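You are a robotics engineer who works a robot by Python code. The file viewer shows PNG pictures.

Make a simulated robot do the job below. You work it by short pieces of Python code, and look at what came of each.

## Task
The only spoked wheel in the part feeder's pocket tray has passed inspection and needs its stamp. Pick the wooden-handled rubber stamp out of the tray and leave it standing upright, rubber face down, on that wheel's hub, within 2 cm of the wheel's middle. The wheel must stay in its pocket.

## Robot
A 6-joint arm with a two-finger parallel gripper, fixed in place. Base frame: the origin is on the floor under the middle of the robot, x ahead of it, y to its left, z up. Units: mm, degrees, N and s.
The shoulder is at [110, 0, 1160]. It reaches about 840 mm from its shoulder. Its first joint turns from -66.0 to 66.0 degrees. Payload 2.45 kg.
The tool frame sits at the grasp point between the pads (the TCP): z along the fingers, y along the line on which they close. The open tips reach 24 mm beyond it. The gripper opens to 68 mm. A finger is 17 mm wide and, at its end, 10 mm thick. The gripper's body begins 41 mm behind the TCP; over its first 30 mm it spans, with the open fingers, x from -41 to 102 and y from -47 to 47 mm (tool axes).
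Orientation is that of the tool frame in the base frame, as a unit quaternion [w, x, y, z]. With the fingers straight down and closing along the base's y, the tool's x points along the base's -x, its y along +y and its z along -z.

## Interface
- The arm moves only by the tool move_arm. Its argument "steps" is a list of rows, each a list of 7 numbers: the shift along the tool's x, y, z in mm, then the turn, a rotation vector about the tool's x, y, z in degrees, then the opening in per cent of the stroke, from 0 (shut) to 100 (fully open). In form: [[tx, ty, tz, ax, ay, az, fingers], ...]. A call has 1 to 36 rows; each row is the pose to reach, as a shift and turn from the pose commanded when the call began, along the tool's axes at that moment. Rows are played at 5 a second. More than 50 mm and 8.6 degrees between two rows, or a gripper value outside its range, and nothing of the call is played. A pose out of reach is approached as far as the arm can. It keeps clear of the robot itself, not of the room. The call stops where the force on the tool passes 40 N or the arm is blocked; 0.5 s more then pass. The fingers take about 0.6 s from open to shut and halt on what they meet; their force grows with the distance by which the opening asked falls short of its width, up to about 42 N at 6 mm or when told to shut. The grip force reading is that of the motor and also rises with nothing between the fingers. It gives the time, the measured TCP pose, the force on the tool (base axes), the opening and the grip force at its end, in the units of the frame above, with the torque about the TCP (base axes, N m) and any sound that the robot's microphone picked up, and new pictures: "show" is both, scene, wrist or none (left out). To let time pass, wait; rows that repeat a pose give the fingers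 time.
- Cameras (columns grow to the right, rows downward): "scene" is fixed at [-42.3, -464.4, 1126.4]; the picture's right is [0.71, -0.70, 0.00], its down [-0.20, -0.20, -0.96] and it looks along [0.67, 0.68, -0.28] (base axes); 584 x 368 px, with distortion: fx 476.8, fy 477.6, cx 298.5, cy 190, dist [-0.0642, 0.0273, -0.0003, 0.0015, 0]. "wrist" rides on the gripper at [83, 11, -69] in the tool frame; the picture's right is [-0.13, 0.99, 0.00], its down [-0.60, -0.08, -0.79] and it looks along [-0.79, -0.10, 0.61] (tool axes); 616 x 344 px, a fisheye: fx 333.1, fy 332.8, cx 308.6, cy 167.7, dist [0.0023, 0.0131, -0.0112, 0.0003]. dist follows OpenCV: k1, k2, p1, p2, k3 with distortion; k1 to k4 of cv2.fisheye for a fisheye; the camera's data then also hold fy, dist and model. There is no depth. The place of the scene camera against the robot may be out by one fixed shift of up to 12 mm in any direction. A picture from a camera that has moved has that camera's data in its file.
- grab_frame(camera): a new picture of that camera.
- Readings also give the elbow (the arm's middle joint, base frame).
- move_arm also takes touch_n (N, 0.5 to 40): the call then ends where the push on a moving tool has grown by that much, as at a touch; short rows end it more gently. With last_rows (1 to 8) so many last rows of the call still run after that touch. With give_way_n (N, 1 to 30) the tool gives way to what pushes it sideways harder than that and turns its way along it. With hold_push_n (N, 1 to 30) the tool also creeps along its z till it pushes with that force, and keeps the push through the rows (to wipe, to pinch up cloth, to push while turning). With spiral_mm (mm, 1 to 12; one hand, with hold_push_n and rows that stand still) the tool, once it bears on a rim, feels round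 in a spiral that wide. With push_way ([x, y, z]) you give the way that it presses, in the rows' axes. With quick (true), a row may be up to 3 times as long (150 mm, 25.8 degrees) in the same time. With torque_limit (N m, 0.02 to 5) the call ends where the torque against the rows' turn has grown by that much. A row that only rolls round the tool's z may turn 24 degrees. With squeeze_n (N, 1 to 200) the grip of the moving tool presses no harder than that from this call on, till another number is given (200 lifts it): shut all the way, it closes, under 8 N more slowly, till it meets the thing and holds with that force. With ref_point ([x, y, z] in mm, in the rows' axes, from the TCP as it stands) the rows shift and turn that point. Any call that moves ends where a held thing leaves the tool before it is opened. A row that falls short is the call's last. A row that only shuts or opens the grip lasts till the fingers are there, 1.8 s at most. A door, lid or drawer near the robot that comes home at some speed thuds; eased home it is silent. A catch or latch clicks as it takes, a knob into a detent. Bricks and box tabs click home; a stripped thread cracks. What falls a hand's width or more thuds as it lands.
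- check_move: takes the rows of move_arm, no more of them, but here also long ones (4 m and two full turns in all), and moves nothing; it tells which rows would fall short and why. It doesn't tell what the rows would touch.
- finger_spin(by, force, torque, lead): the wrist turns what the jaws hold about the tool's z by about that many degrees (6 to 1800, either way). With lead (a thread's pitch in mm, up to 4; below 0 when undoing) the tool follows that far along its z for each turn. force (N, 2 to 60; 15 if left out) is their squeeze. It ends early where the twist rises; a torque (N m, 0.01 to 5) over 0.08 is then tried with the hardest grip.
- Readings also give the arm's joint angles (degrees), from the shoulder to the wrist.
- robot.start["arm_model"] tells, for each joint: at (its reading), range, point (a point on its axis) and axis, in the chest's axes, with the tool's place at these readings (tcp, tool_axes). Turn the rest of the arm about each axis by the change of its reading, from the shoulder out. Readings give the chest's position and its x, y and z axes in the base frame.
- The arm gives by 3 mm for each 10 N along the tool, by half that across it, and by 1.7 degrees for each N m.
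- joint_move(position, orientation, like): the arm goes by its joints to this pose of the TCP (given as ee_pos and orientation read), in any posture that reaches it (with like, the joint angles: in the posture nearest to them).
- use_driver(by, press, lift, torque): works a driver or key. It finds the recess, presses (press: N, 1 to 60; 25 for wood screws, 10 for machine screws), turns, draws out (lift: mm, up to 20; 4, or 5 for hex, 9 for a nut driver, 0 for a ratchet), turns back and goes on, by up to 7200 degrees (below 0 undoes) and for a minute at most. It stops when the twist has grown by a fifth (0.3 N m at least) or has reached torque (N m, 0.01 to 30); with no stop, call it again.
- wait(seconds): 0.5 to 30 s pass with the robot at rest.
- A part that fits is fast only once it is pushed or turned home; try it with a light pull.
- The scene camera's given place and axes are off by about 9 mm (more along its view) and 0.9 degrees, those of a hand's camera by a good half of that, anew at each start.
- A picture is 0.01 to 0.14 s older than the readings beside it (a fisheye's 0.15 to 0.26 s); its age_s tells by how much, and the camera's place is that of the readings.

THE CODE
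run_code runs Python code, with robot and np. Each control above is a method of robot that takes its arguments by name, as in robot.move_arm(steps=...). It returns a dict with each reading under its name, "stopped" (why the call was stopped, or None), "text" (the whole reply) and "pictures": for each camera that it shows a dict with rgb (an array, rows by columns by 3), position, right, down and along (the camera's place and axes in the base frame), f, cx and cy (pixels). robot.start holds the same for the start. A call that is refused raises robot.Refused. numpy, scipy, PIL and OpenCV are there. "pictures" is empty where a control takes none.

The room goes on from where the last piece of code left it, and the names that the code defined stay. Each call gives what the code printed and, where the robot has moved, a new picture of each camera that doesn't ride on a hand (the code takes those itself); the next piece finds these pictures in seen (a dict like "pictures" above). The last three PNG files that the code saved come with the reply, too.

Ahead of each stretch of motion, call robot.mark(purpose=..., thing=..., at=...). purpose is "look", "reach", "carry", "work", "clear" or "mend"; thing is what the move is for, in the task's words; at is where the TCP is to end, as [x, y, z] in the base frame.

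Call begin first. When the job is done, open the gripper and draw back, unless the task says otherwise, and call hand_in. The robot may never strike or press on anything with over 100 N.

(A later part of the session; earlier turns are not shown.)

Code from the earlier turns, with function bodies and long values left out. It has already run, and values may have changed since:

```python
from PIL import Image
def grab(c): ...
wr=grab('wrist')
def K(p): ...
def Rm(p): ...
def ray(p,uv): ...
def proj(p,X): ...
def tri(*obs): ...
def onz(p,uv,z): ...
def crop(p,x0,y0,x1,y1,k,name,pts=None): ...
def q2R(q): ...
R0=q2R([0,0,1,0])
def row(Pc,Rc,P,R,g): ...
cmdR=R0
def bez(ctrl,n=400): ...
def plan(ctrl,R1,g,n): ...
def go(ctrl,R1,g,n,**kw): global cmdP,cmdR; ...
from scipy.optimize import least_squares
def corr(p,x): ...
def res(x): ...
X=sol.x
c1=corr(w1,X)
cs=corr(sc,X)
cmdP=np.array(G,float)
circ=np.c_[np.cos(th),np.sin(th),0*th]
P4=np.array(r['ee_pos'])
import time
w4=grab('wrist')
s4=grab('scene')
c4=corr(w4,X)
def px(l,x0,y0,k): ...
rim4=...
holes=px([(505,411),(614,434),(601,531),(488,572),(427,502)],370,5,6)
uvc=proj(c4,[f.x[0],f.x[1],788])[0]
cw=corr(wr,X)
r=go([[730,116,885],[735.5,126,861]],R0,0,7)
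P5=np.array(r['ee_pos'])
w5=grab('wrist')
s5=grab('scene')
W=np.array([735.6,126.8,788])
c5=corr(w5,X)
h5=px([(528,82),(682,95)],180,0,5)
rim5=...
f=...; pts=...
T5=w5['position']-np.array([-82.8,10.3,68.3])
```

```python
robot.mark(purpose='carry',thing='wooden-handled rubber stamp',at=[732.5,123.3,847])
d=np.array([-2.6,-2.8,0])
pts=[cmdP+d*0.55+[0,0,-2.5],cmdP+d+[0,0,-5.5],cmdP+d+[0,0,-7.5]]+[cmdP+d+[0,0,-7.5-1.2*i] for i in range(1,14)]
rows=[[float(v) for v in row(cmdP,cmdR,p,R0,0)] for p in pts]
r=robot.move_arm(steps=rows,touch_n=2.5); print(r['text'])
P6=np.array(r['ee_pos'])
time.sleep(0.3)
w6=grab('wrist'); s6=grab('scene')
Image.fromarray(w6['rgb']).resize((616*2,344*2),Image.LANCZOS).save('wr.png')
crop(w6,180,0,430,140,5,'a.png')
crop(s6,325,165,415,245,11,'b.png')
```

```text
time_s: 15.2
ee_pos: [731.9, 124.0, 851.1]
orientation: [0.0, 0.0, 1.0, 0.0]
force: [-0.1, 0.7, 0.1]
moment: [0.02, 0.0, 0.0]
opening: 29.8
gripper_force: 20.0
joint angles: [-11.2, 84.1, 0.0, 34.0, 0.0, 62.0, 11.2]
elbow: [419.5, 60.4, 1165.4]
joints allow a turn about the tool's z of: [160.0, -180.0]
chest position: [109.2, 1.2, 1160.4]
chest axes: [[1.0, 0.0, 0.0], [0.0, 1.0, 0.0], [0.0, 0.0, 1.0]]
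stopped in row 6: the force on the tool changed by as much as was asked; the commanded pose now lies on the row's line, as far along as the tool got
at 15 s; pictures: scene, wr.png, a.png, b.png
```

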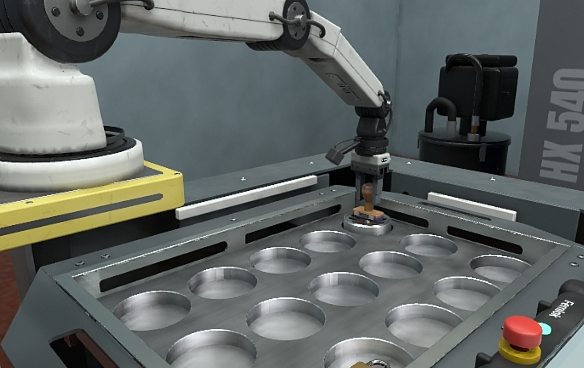

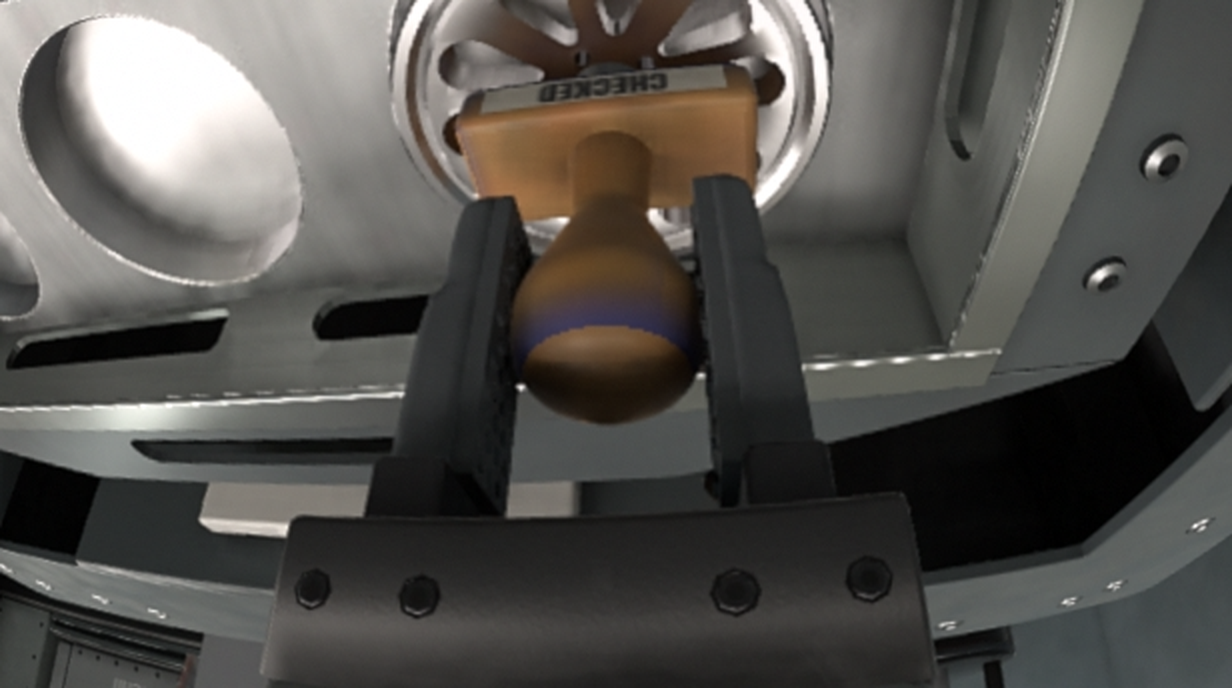

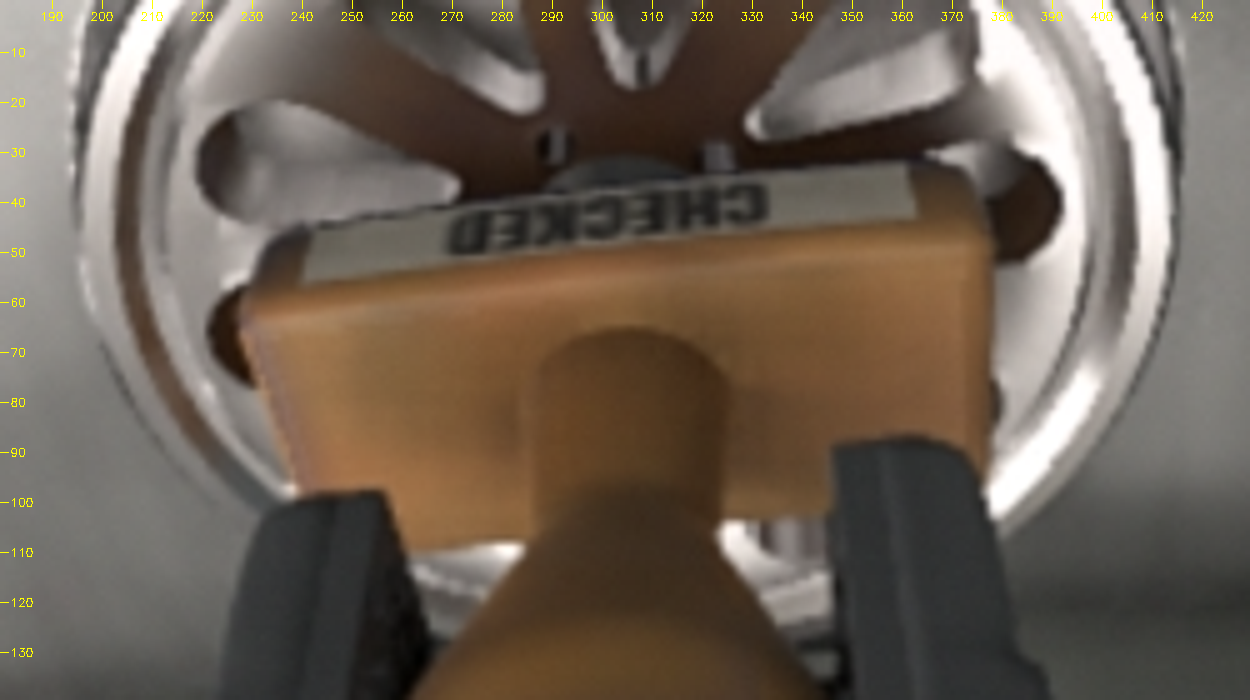

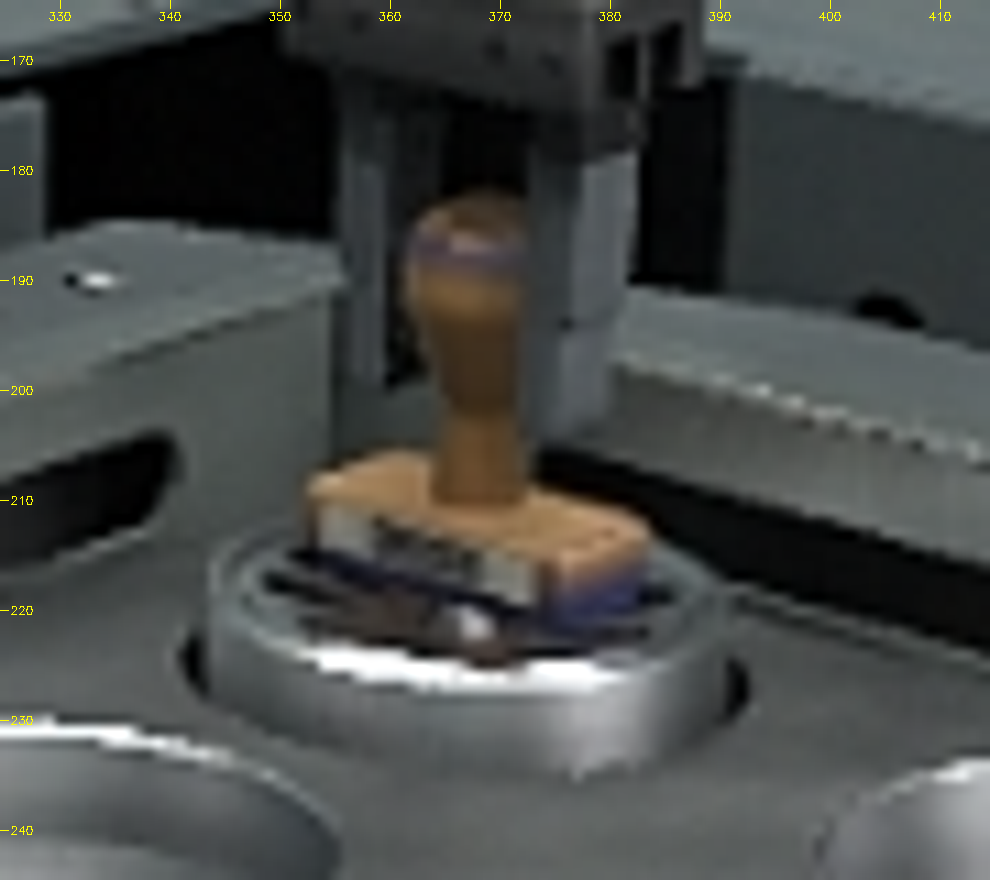

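```python
robot.mark(purpose='carry',thing='wooden-handled rubber stamp',at=[732,124,848])
rows=[[0,0,0.9*i,0,0,0,0] for i in range(1,13)]
r=robot.move_arm(steps=rows,touch_n=5); print(r['text'])
P7=np.array(r['ee_pos'])
time.sleep(0.3)
w7=grab('wrist'); s7=grab('scene')
crop(w7,180,0,430,140,5,'a.png')
crop(s7,325,165,415,245,11,'b.png')
```

```text
time_s: 16.8
ee_pos: [732.2, 124.0, 851.2]
orientation: [0.0, 0.0, 1.0, 0.0]
force: [-0.7, -0.6, 1.8]
moment: [0.01, -0.01, 0.0]
opening: 29.8
gripper_force: 20.8
joint angles: [-11.2, 84.2, 0.0, 33.6, 0.0, 62.1, 11.2]
elbow: [420.1, 62.7, 1164.5]
joints allow a turn about the tool's z of: [160.0, -180.0]
chest position: [109.2, 1.2, 1160.4]
chest axes: [[1.0, 0.0, 0.0], [0.0, 1.0, 0.0], [0.0, 0.0, 1.0]]
stopped in row 5: the force on the tool changed by as much as was asked; the commanded pose now lies on the row's line, as far along as the tool got
at 17 s; pictures: scene, a.png, b.png
```

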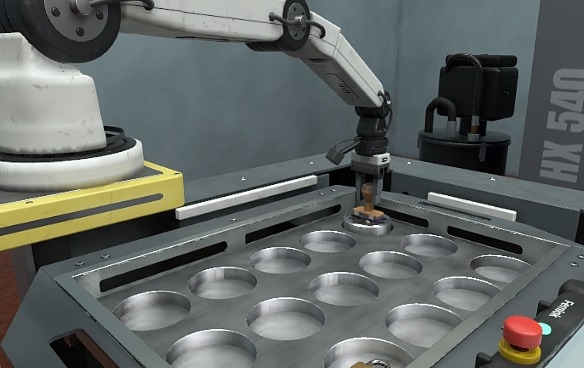

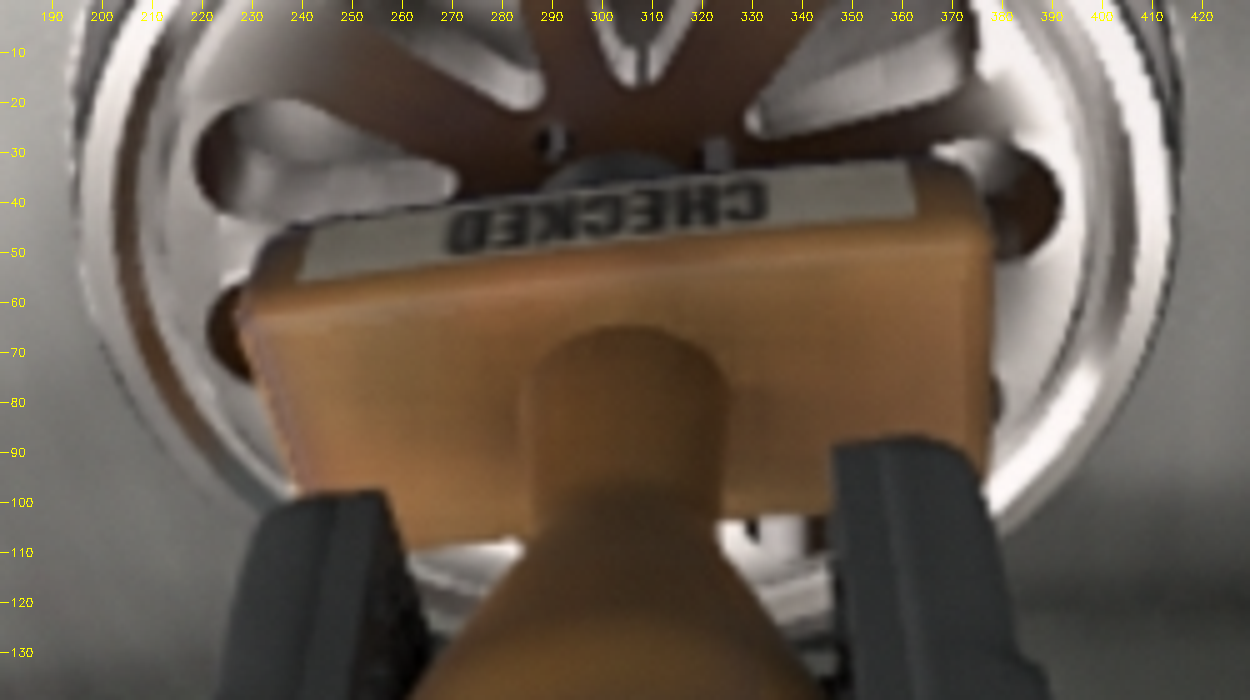

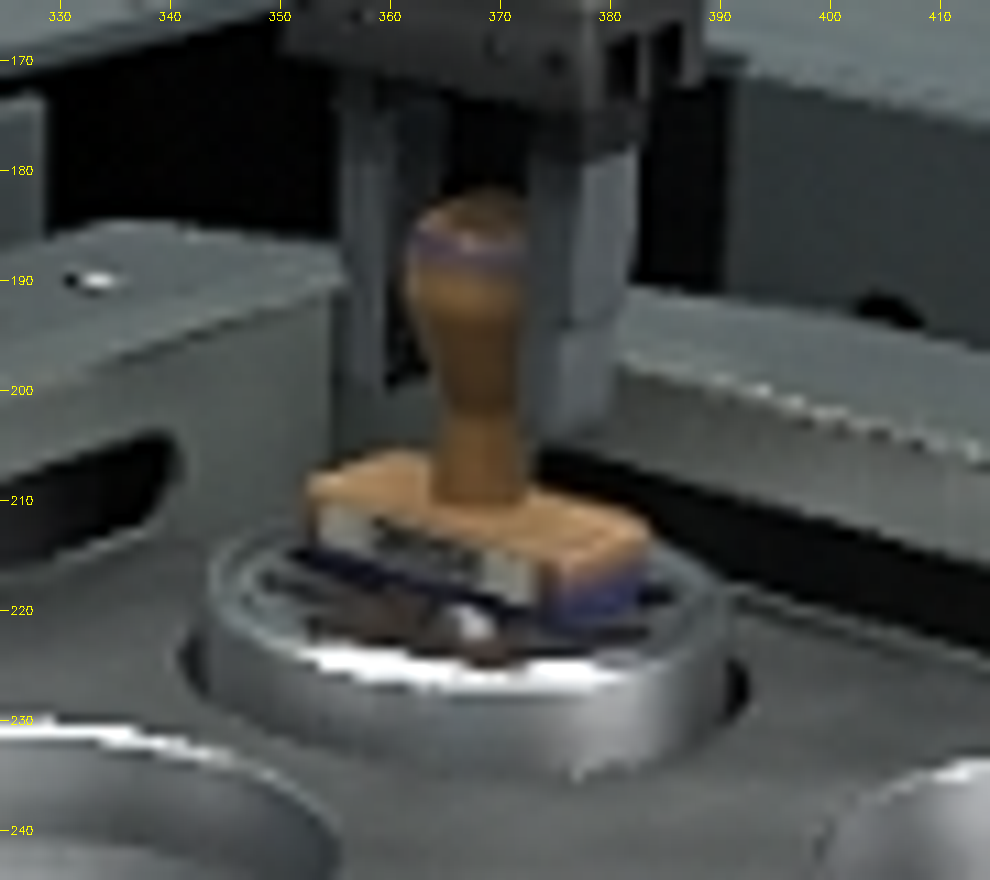

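```python
robot.mark(purpose='clear',thing='wooden-handled rubber stamp',at=[690,116,950])
r=robot.move_arm(steps=[[0,0,0,0,0,0,100]]); print(r['text'])
time.sleep(0.3)
w8=grab('wrist'); s8=grab('scene')
Image.fromarray(w8['rgb']).resize((616*2,344*2),Image.LANCZOS).save('wr.png')
crop(s8,325,165,415,245,11,'b.png')
```

```text
time_s: 17.3
ee_pos: [732.1, 124.0, 851.1]
orientation: [0.0, 0.0, 1.0, 0.0]
force: [-0.5, -0.4, -1.8]
mean force: [-0.23, 0.19, 0.22]
moment: [-0.02, 0.0, 0.0]
opening: 67.9
gripper_force: 0.0
joint angles: [-11.2, 84.2, 0.0, 33.7, 0.0, 62.1, 11.2]
elbow: [420.1, 62.7, 1164.5]
joints allow a turn about the tool's z of: [160.0, -180.0]
chest position: [109.2, 1.2, 1160.4]
chest axes: [[1.0, 0.0, 0.0], [0.0, 1.0, 0.0], [0.0, 0.0, 1.0]]
at 17 s; pictures: scene, wr.png, b.png
```

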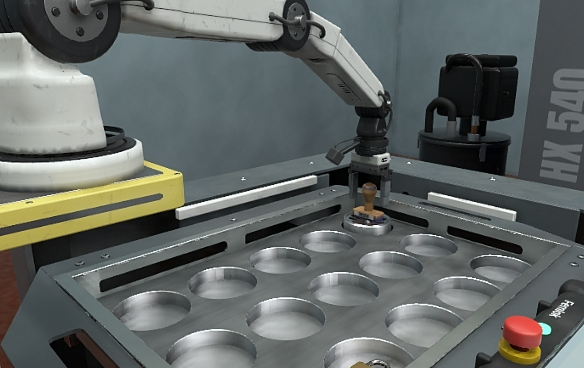

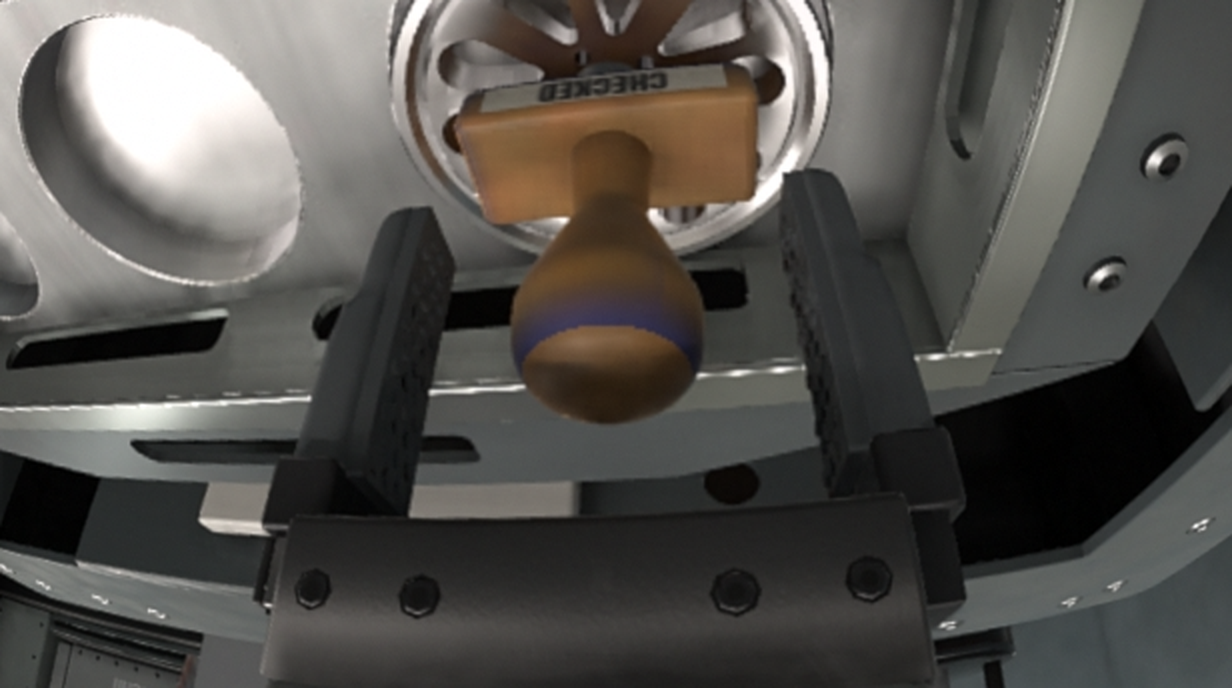

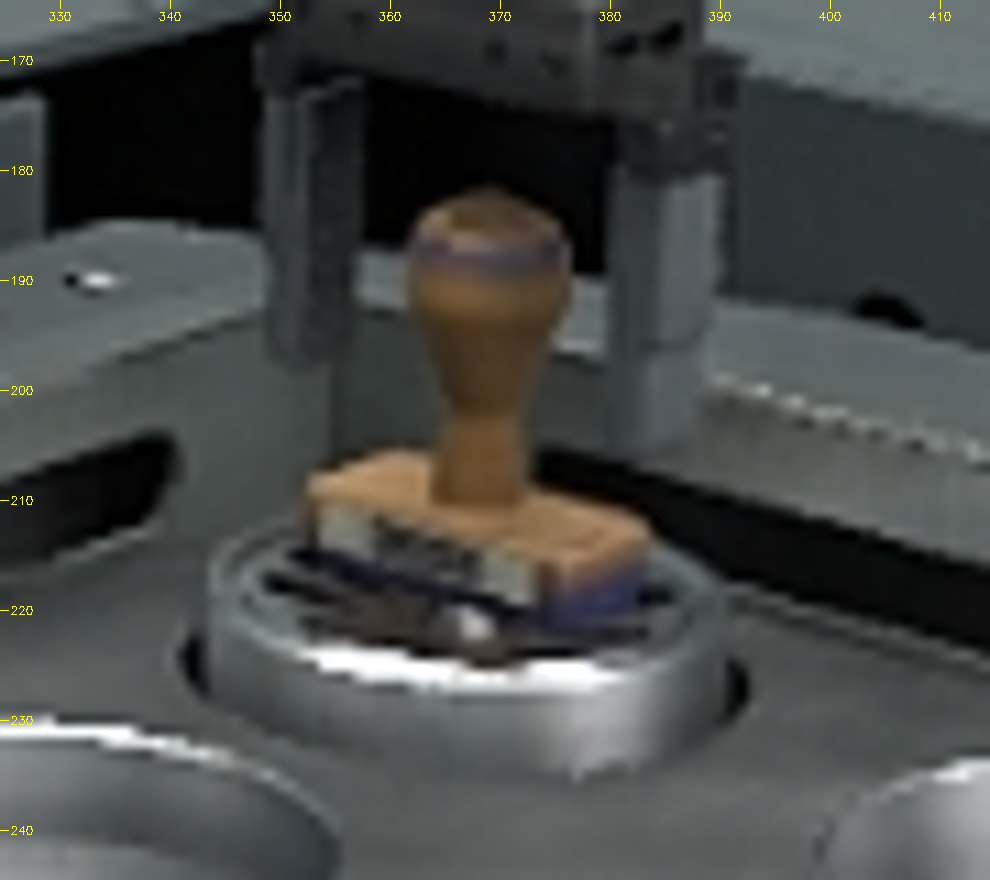

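```python
cmdP=np.array([732.5,123.6,851.0])
robot.mark(purpose='clear',thing='wooden-handled rubber stamp',at=[640,112,965])
r=go([[731,123.6,940],[640,112,965]],R0,100,8)
time.sleep(1.0)
w9=grab('wrist'); s9=grab('scene'); c9=corr(w9,X)
Image.fromarray(w9['rgb']).resize((616*2,344*2),Image.LANCZOS).save('wr.png')
crop(w9,260,10,430,170,6,'a.png')
crop(s9,325,165,415,245,11,'b.png')
```

```text
time_s: 19.4
ee_pos: [639.5, 110.1, 965.0]
orientation: [0.0, 0.0, 1.0, 0.0]
force: [-1.3, -0.7, 0.2]
moment: [0.0, -0.03, 0.04]
opening: 67.9
gripper_force: 0.2
joint angles: [-11.9, 49.9, 0.0, 80.3, 0.0, 49.8, 11.9]
elbow: [366.1, 53.4, 1341.8]
joints allow a turn about the tool's z of: [160.0, -180.0]
chest position: [109.2, 1.2, 1160.4]
chest axes: [[1.0, 0.0, 0.0], [0.0, 1.0, 0.0], [0.0, 0.0, 1.0]]
at 19 s; pictures: scene, wr.png, a.png, b.png
```

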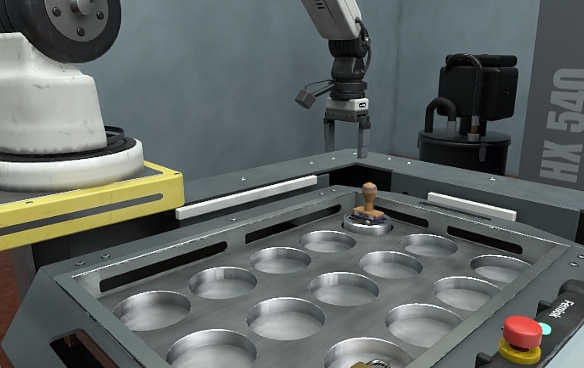

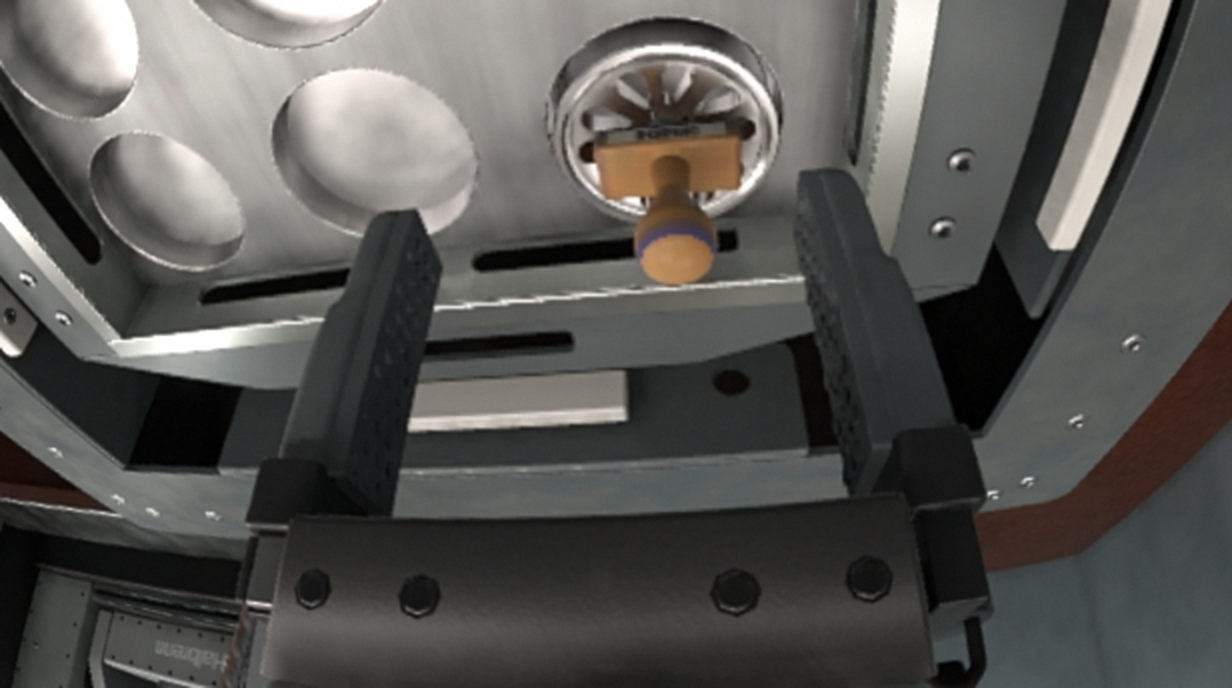

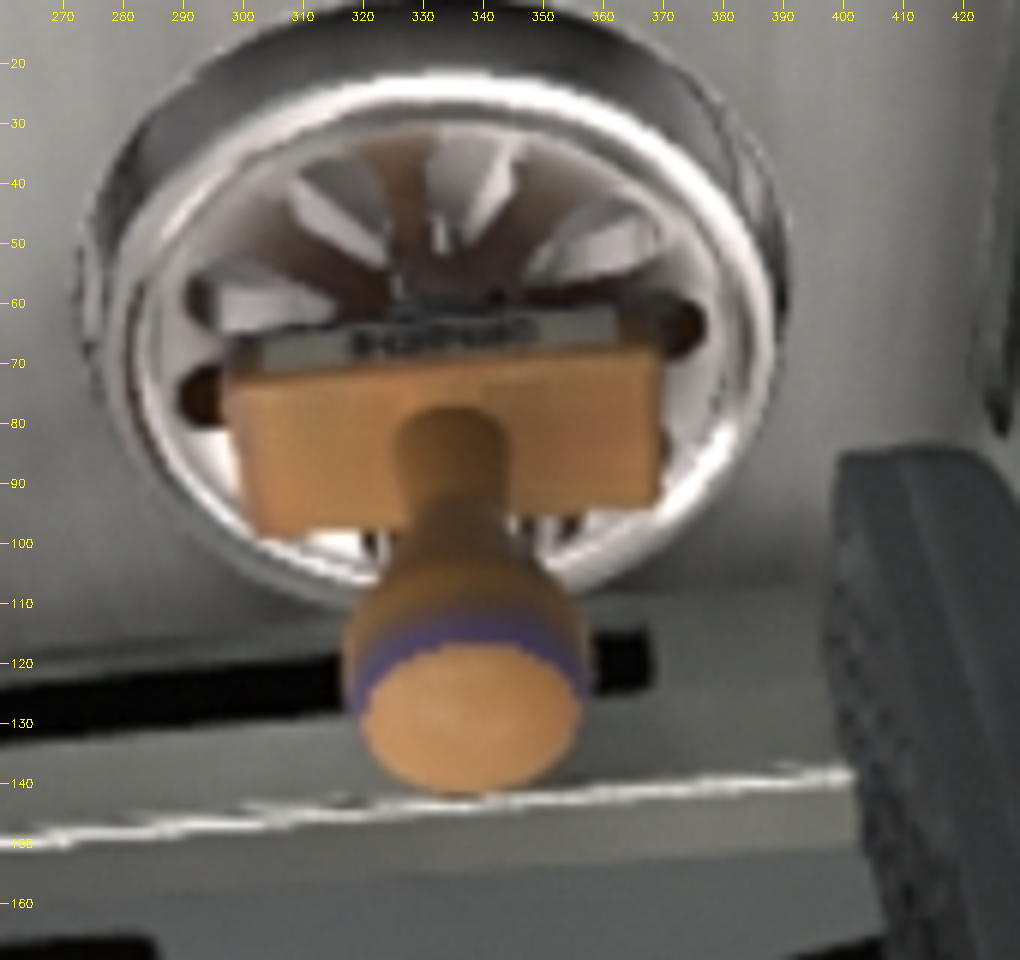

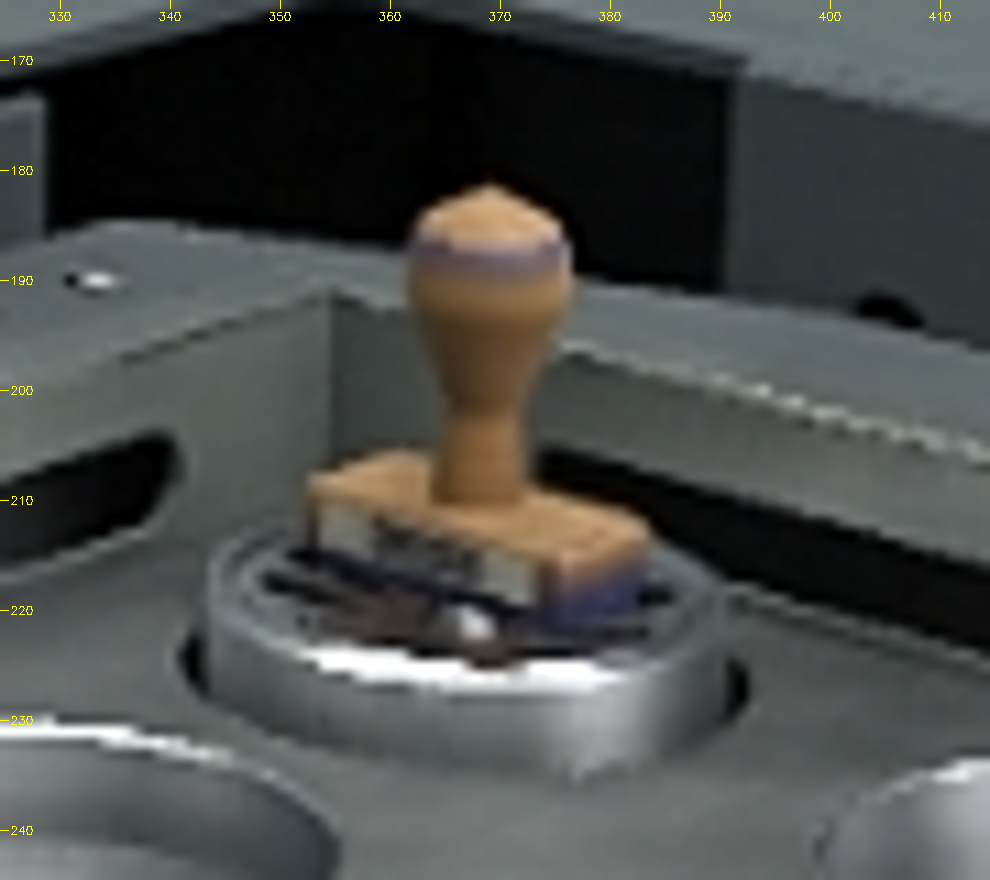

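```python
rim9=px([(460,70),(600,95),(710,170),(770,280),(775,380),(730,480),(650,555),(600,585),(330,605),(230,560),(140,460),(106,350),(130,240),(210,145),(330,85)],260,10,6)
pts=np.array([onz(c9,uv,790) for uv in rim9])[:,:2]
f=least_squares(lambda p:np.linalg.norm(pts-p[:2],axis=1)-p[2],[736,122,50])
blk=np.array([onz(c9,uv,807.5) for uv in px([(222,380),(662,342),(662,506),(256,540)],260,10,6)]).mean(0)
top=onz(c9,px([(470,715)],260,10,6)[0],861)
print(f.x,blk,top,np.linalg.norm(blk[:2]-f.x[:2]))
```

```text
[733.42 124.95  50.57] [733.93 124.88 807.5 ] [735.  124.5 861. ] 0.5144577479213468
at 19 s; pictures: none, as the robot has not moved
```

Request:
hand_in()

```text
Handed in.
```

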